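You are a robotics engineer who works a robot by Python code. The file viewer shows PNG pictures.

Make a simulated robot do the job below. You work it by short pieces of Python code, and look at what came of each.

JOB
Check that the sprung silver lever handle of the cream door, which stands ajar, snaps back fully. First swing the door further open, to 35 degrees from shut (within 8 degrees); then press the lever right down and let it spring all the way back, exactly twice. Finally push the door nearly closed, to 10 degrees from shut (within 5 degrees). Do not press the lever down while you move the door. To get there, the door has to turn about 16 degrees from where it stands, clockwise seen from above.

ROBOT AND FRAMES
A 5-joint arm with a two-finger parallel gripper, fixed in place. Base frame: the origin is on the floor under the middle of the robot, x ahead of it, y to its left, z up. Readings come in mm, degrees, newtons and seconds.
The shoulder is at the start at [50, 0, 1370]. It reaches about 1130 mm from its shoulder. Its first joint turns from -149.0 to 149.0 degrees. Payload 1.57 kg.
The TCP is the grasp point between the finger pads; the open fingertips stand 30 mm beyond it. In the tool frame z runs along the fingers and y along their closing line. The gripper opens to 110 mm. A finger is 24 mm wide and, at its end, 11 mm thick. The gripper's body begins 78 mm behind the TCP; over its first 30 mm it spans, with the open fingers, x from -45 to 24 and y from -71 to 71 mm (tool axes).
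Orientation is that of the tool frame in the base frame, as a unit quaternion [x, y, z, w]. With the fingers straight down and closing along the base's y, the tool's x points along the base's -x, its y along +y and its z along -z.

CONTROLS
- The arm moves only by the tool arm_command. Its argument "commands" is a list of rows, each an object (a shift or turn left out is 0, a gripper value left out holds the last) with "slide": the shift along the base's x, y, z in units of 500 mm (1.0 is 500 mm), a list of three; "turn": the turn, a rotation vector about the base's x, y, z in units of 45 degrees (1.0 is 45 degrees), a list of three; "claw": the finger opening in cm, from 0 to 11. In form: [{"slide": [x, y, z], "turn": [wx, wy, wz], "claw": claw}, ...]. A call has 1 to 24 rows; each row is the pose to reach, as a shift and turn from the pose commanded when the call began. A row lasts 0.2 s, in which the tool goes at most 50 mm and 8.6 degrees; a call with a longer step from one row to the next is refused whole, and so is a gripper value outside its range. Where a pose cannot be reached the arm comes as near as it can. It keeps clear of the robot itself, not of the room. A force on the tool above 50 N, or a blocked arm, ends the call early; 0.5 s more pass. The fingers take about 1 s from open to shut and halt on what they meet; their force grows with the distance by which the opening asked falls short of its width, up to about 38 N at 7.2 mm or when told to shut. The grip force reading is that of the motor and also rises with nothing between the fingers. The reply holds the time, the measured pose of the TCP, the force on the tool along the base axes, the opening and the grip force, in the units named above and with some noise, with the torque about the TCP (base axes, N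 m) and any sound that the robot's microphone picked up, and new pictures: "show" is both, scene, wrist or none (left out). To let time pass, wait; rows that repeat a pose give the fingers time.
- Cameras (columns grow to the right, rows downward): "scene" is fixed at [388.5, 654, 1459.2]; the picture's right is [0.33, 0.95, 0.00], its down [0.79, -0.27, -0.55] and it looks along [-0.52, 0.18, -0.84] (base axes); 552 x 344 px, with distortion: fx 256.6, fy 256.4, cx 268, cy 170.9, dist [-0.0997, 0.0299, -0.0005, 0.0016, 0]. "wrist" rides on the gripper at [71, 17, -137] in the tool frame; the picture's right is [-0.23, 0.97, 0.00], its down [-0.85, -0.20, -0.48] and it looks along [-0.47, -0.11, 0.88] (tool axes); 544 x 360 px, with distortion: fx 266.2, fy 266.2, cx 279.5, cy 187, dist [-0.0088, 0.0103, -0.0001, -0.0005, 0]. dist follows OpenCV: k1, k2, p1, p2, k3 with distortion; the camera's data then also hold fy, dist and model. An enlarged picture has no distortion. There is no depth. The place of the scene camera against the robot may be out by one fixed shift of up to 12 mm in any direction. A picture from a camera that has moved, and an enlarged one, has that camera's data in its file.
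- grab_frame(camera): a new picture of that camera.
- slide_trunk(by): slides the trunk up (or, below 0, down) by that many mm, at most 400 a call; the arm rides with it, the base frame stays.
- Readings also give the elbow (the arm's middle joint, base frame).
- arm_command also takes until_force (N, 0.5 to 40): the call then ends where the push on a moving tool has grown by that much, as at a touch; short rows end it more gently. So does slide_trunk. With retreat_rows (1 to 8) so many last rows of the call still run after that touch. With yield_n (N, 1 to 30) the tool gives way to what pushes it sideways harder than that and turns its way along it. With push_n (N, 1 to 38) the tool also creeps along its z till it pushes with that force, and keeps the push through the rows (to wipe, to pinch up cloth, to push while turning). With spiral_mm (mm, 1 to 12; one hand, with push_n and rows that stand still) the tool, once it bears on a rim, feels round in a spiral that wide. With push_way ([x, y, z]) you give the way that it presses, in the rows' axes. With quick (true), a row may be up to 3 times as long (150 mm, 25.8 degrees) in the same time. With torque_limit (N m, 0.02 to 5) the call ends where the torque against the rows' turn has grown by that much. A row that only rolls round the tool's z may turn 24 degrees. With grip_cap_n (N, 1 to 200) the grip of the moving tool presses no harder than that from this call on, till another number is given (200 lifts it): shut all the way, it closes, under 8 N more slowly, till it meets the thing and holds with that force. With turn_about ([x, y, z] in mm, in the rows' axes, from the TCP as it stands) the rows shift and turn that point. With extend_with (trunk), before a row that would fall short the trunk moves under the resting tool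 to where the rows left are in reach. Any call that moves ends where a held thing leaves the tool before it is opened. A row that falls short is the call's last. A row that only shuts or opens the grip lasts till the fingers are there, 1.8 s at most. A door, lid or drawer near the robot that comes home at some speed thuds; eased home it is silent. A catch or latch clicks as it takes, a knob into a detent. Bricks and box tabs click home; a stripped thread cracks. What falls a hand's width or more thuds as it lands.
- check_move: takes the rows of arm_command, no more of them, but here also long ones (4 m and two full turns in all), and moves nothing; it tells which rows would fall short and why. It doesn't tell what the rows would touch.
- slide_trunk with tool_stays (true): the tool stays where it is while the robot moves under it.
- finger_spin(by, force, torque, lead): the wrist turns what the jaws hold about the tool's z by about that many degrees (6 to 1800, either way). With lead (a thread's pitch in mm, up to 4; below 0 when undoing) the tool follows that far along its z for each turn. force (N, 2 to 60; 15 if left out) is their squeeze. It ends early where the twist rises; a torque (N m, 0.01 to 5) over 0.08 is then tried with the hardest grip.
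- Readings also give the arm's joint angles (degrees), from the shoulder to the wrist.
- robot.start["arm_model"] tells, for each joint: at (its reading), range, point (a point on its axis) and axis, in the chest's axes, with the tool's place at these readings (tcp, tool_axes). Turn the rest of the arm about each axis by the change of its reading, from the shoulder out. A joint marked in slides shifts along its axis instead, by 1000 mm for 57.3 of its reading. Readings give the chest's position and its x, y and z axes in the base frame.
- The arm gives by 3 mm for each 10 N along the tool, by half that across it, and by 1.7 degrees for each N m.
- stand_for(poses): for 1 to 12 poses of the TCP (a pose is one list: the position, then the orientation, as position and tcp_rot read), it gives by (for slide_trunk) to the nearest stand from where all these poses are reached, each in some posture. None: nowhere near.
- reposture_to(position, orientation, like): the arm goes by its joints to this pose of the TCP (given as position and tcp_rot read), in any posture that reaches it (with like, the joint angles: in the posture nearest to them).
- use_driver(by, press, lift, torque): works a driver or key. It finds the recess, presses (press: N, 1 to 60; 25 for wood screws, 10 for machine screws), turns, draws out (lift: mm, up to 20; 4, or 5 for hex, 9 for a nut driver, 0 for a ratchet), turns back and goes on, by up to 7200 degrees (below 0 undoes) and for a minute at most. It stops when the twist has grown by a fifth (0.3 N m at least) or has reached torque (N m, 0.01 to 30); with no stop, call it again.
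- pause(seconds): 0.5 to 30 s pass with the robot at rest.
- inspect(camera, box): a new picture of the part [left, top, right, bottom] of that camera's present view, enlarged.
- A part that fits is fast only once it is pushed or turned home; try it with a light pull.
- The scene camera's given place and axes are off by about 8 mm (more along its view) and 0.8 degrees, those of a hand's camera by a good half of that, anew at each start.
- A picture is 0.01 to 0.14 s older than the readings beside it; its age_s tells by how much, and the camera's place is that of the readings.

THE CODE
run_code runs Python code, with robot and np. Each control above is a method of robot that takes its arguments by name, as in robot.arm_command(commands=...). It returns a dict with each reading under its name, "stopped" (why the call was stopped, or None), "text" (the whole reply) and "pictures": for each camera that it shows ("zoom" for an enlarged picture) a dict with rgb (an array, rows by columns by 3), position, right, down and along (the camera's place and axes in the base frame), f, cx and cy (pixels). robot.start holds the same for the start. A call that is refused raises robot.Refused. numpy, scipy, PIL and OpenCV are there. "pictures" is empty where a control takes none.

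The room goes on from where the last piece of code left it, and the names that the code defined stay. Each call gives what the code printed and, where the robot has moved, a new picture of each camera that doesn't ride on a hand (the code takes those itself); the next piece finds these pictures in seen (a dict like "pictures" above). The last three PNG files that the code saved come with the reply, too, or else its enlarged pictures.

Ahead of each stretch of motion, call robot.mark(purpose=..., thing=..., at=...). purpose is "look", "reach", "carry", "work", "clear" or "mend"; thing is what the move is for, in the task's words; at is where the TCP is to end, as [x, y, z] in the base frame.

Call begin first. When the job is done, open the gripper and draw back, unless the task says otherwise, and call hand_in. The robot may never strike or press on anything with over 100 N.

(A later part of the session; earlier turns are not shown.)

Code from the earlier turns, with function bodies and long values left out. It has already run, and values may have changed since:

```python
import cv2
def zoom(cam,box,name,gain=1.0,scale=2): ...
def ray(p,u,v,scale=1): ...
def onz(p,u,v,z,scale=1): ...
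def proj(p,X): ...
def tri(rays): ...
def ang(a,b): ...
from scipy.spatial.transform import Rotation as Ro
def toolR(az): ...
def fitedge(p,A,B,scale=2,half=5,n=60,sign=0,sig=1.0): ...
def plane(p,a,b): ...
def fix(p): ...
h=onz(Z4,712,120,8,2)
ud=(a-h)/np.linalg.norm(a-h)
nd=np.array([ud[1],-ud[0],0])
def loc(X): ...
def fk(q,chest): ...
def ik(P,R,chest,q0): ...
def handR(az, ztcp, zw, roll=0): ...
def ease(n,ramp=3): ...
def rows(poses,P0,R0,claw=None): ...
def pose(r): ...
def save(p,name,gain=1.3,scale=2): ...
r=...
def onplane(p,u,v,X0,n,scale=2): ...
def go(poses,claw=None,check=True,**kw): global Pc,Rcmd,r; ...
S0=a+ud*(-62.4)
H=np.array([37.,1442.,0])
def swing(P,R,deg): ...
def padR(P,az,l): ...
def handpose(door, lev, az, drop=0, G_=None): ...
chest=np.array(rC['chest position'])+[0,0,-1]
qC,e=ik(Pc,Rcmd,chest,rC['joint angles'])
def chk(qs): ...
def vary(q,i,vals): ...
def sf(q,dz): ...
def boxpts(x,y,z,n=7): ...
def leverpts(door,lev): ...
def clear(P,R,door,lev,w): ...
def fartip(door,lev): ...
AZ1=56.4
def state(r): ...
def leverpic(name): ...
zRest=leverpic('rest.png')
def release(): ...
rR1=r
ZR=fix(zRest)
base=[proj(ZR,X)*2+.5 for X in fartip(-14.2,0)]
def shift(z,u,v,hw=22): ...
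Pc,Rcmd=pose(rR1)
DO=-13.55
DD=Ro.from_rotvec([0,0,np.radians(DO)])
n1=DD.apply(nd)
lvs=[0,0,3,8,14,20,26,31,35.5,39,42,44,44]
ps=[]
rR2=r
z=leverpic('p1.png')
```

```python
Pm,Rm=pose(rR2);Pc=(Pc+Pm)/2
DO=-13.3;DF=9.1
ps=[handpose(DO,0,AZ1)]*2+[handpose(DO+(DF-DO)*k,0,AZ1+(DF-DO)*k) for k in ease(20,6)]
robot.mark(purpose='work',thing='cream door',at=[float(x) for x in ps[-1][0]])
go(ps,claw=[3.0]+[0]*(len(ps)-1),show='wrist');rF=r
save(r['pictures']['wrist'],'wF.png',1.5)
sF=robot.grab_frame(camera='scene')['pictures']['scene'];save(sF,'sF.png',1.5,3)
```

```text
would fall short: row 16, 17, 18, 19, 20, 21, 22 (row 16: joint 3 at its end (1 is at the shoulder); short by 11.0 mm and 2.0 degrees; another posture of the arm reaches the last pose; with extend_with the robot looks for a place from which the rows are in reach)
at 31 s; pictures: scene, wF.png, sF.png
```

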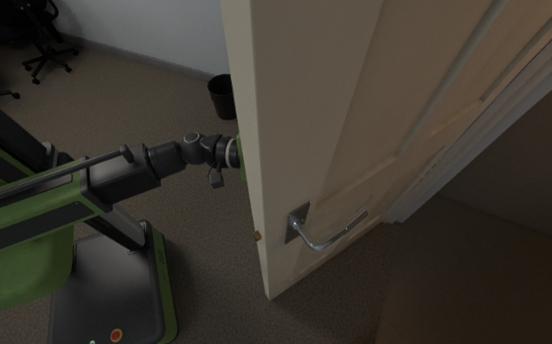

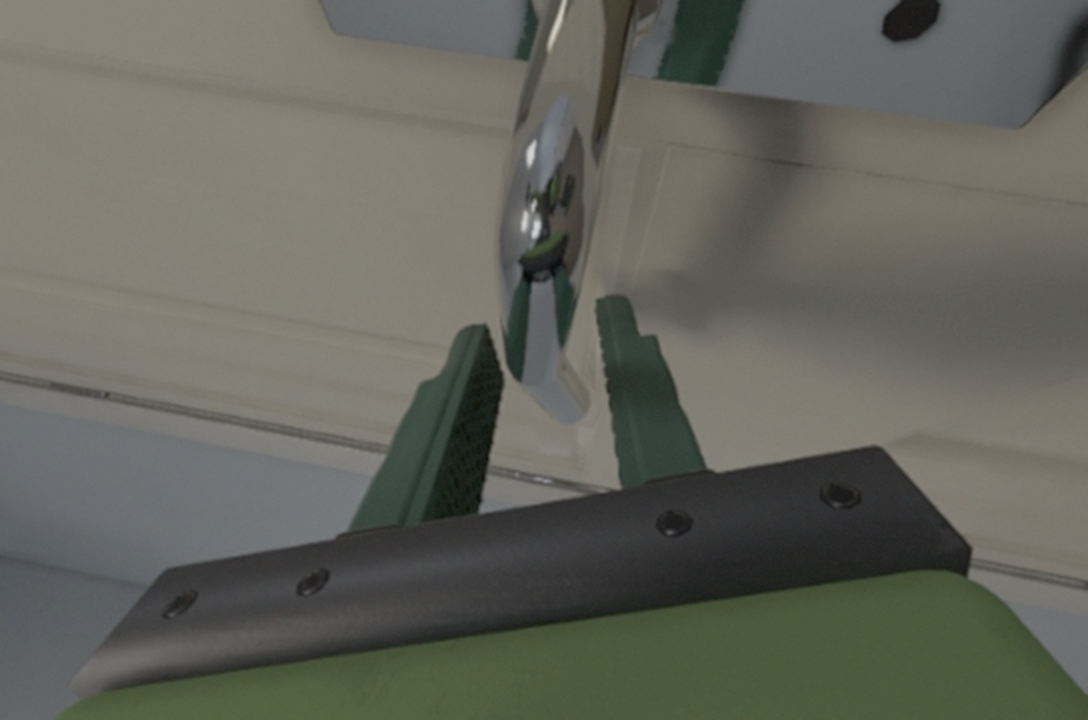

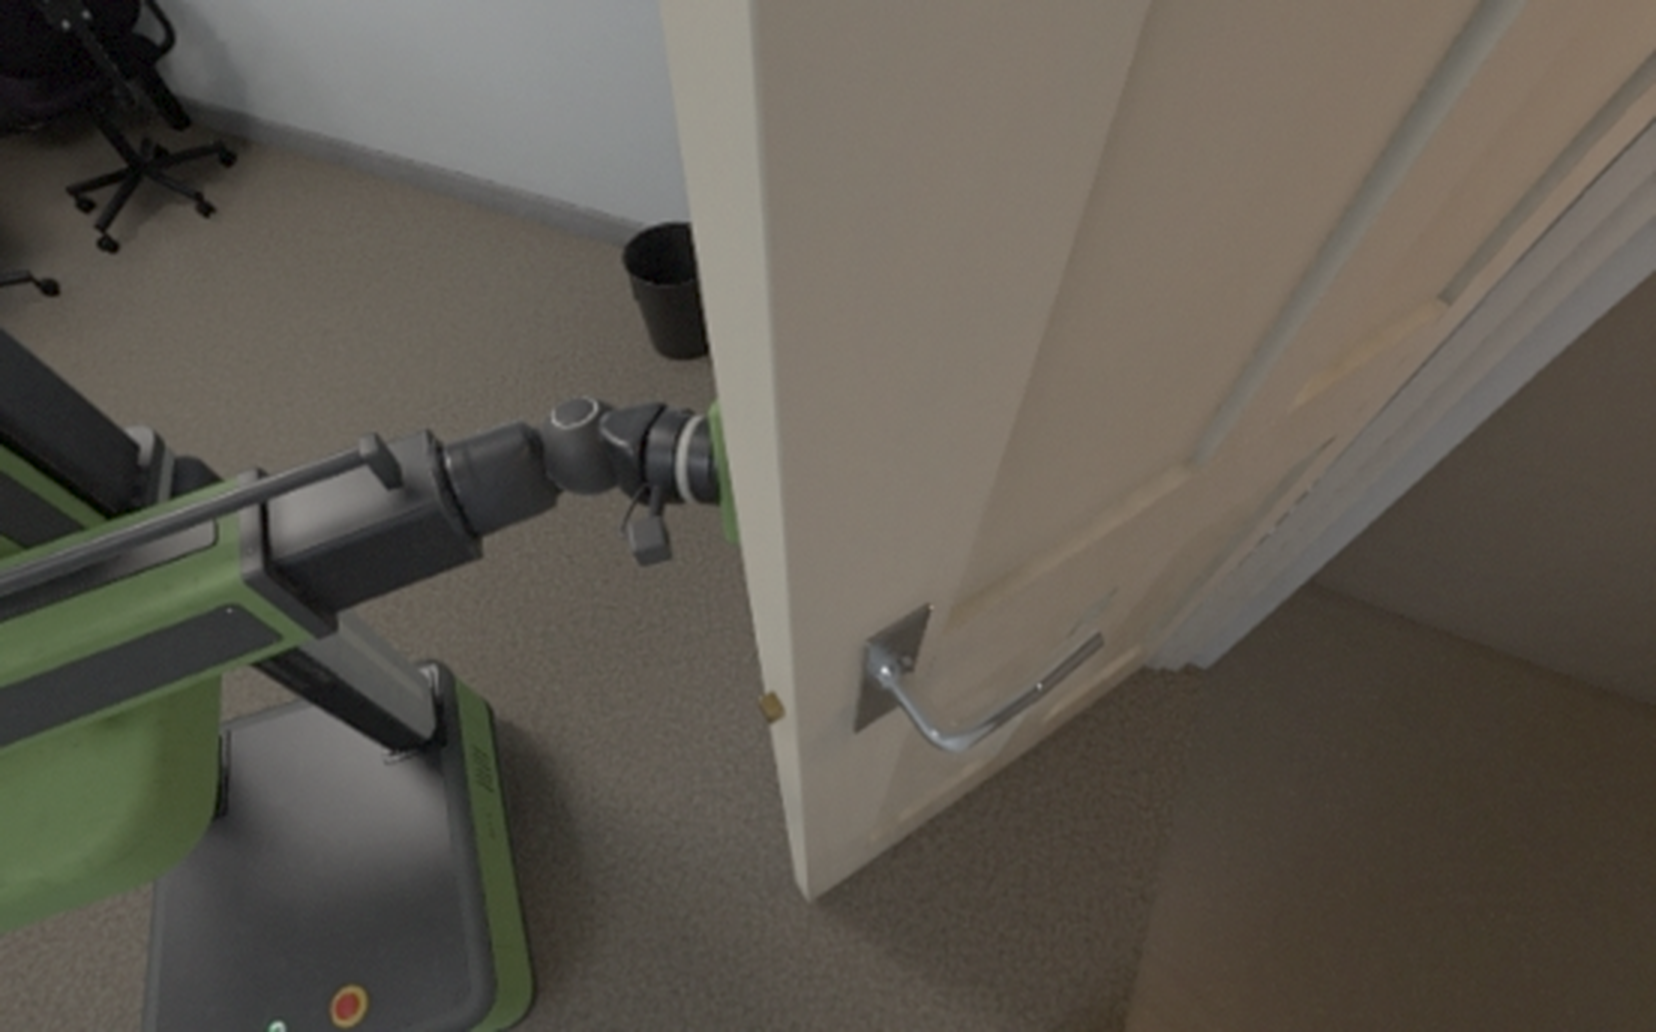

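```python
AZF=53
ps=[handpose(DO,0,AZ1)]*2+[handpose(DO+(DF-DO)*k,0,AZ1+(AZF-AZ1)*k) for k in ease(20,6)]
print(ik(*ps[-1],chest,qC)[0])
robot.mark(purpose='work',thing='cream door',at=[float(x) for x in ps[-1][0]])
if go(ps,claw=[3.0]+[0]*(len(ps)-1),show='wrist') is not None:
    rF=r
    save(r['pictures']['wrist'],'wF.png',1.5)
    zI=zoom('scene',[290,190,450,344],'zI.png',1.5)
```

```text
[ -76.1    0.     0.    11.7 -109.4  -24.4    6. ]
t: 36.4
position: [367.6, 890.1, 1022.4]
tcp_rot: [-0.643, 0.141, -0.312, 0.685]
ft_force: [1.8, -5.1, 0.9]
moment: [-0.35, -0.08, 0.1]
gripper_width: 16.0
grasp_force: 23.1
joint angles: [-76.0, 0.0, 0.0, 11.7, -109.2, -24.0, 5.5]
aim [ 365.4  892.2 1021.5]
zI.png (347, 552, 3) {'position': array([ 388.5,  654. , 1459.2]), 'right': array([0.3, 0.9, 0. ]), 'down': array([ 0.8, -0.3, -0.5]), 'along': array([-0.5,  0.2, -0.8]), 'f': 530.1, 'cx': 51.0, 'cy': -39.6, 'age_s': 0.094}
at 36 s; pictures: scene, wF.png, zI.png
```

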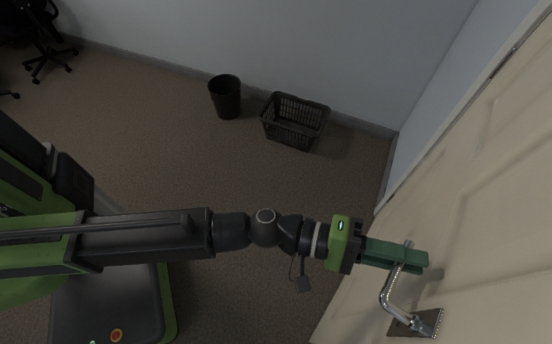

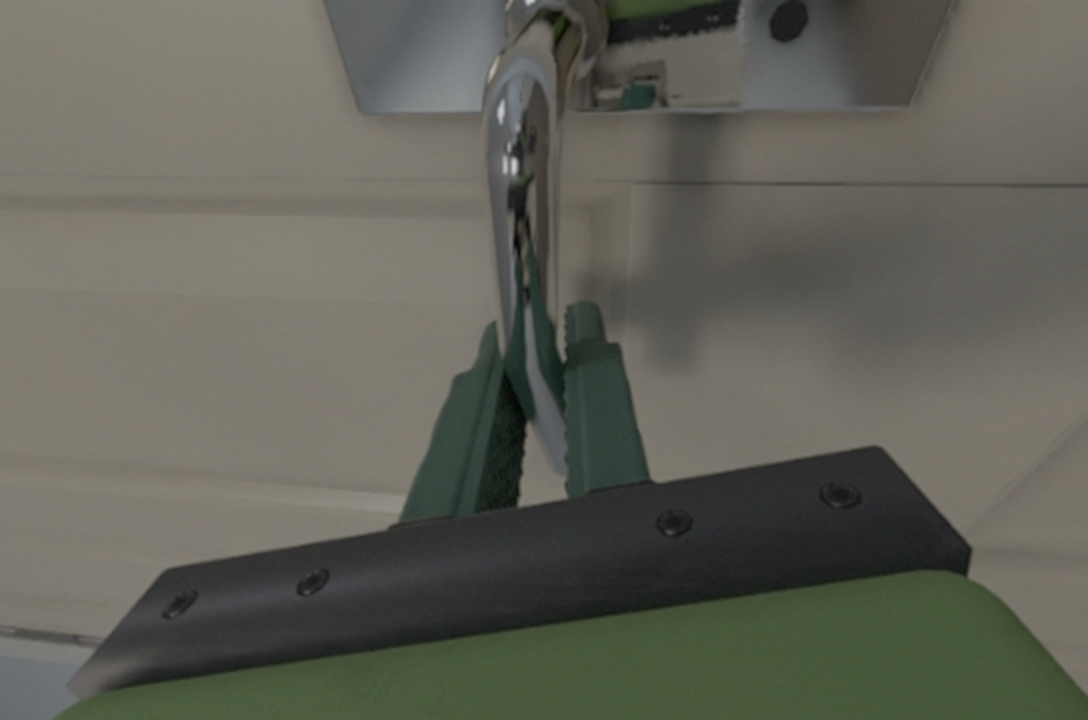

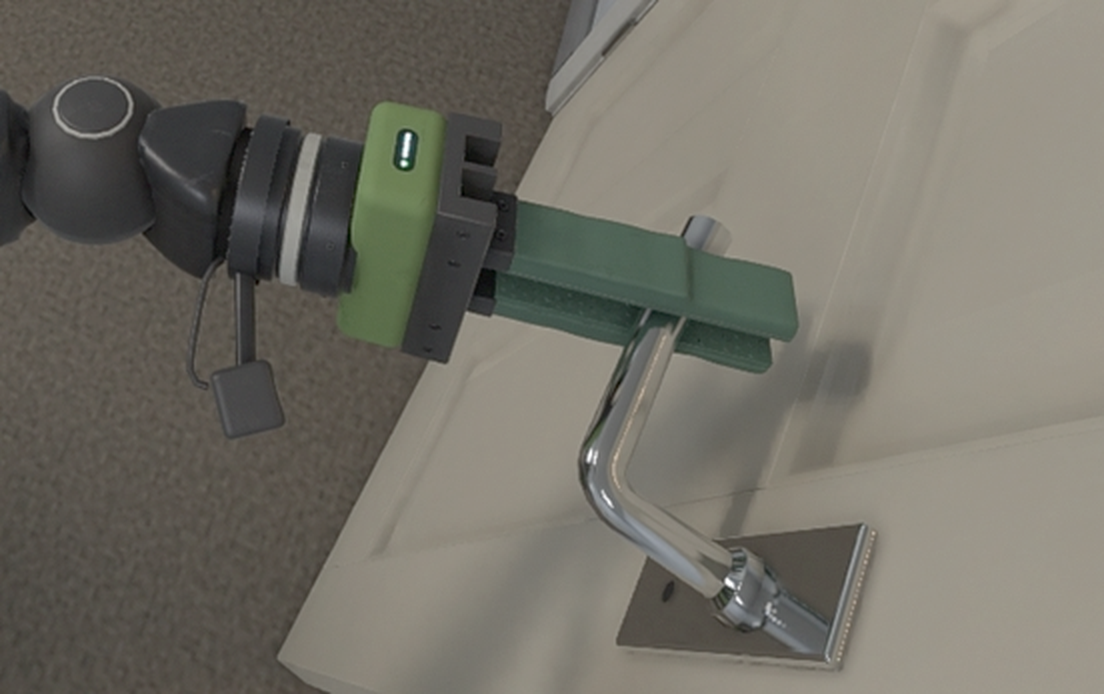

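```python
ZI=fix(zI);a3=onz(ZI,277,656,8,2)
dang=-43.9-ang(h,a3);print(a3,ang(h,a3),'from shut',dang)
if abs(dang-10)<2:
    back=Rcmd.apply([0,0,-1]);back[2]=0;back/=np.linalg.norm(back)
    ks=ease(8,2)
    ps=[(Pc,Rcmd)]+[(Pc+back*170*k,Rcmd) for k in ks]
    robot.mark(purpose='clear',thing='silver lever handle',at=[float(x) for x in ps[-1][0]])
    go(ps,claw=[4.5]+list(4.5+6.5*np.minimum(1,ks*1.3)),show='wrist')
    save(r['pictures']['wrist'],'wG.png',1.5);wG=r['pictures']['wrist']
    zJ=zoom('scene',[290,190,450,344],'zJ.png',1.5)
```

```text
[492.4 808.    8. ] -54.330535228048205 from shut 10.430535228048207
t: 39.2
position: [264.3, 756.9, 1022.2]
tcp_rot: [-0.64, 0.144, -0.314, 0.686]
ft_force: [0.0, 0.1, 0.2]
moment: [0.03, 0.02, 0.0]
gripper_width: 110.1
grasp_force: 0.1
joint angles: [-82.9, 0.0, 0.0, 3.1, -105.4, -31.1, 1.4]
aim [ 263.1  756.5 1021.5]
zJ.png (347, 552, 3) {'position': array([ 388.5,  654. , 1459.2]), 'right': array([0.3, 0.9, 0. ]), 'down': array([ 0.8, -0.3, -0.5]), 'along': array([-0.5,  0.2, -0.8]), 'f': 530.1, 'cx': 51.0, 'cy': -39.6, 'age_s': 0.094}
at 39 s; pictures: scene, wG.png, zJ.png
```

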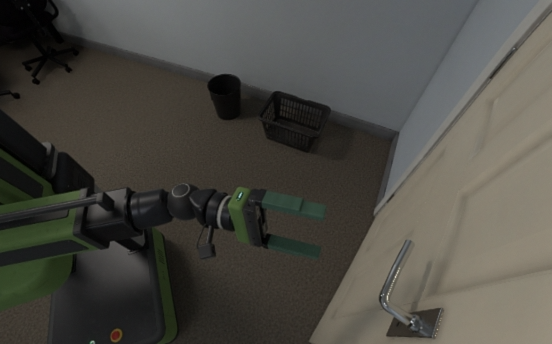

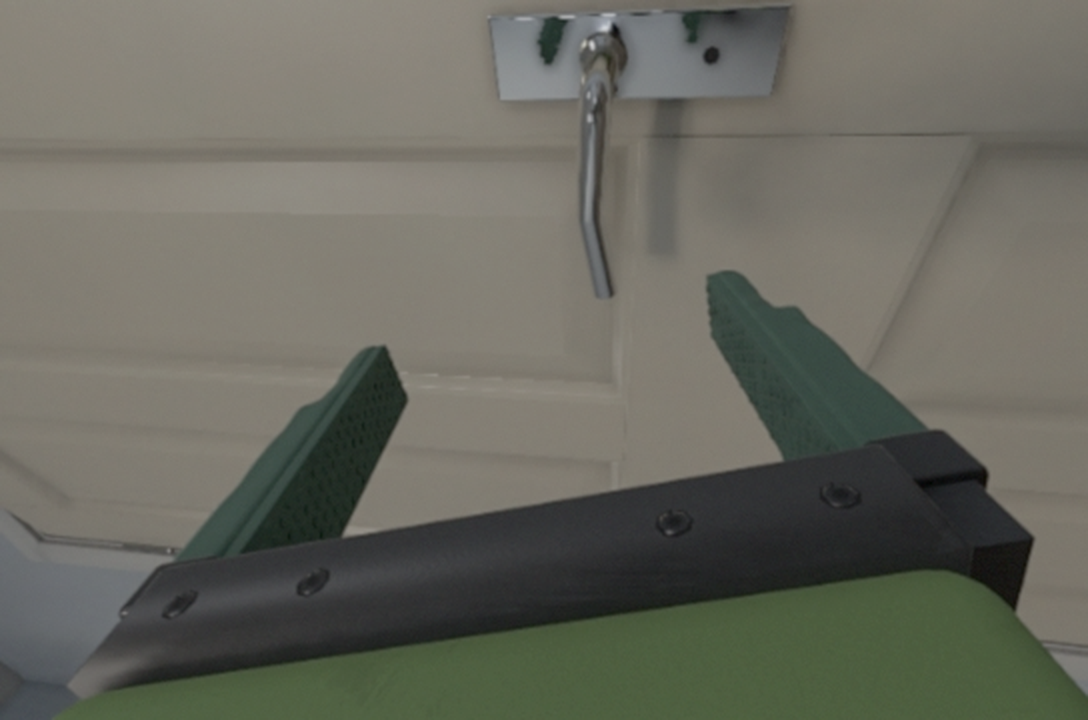

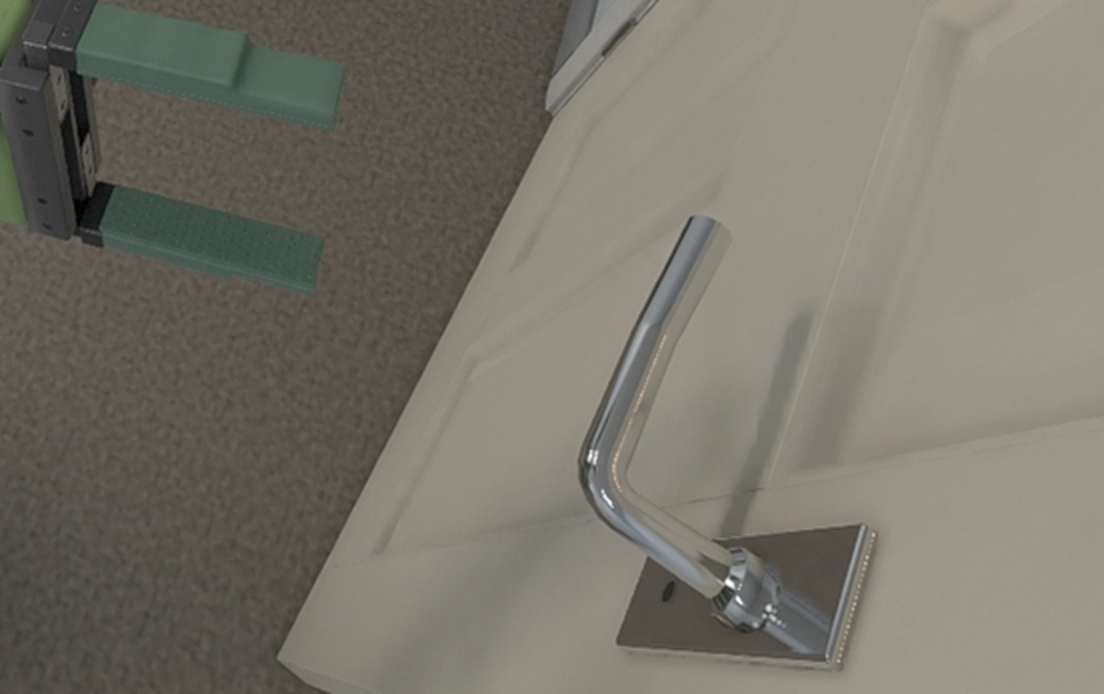

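Request:
hand_in()

```text
Handed in.
```

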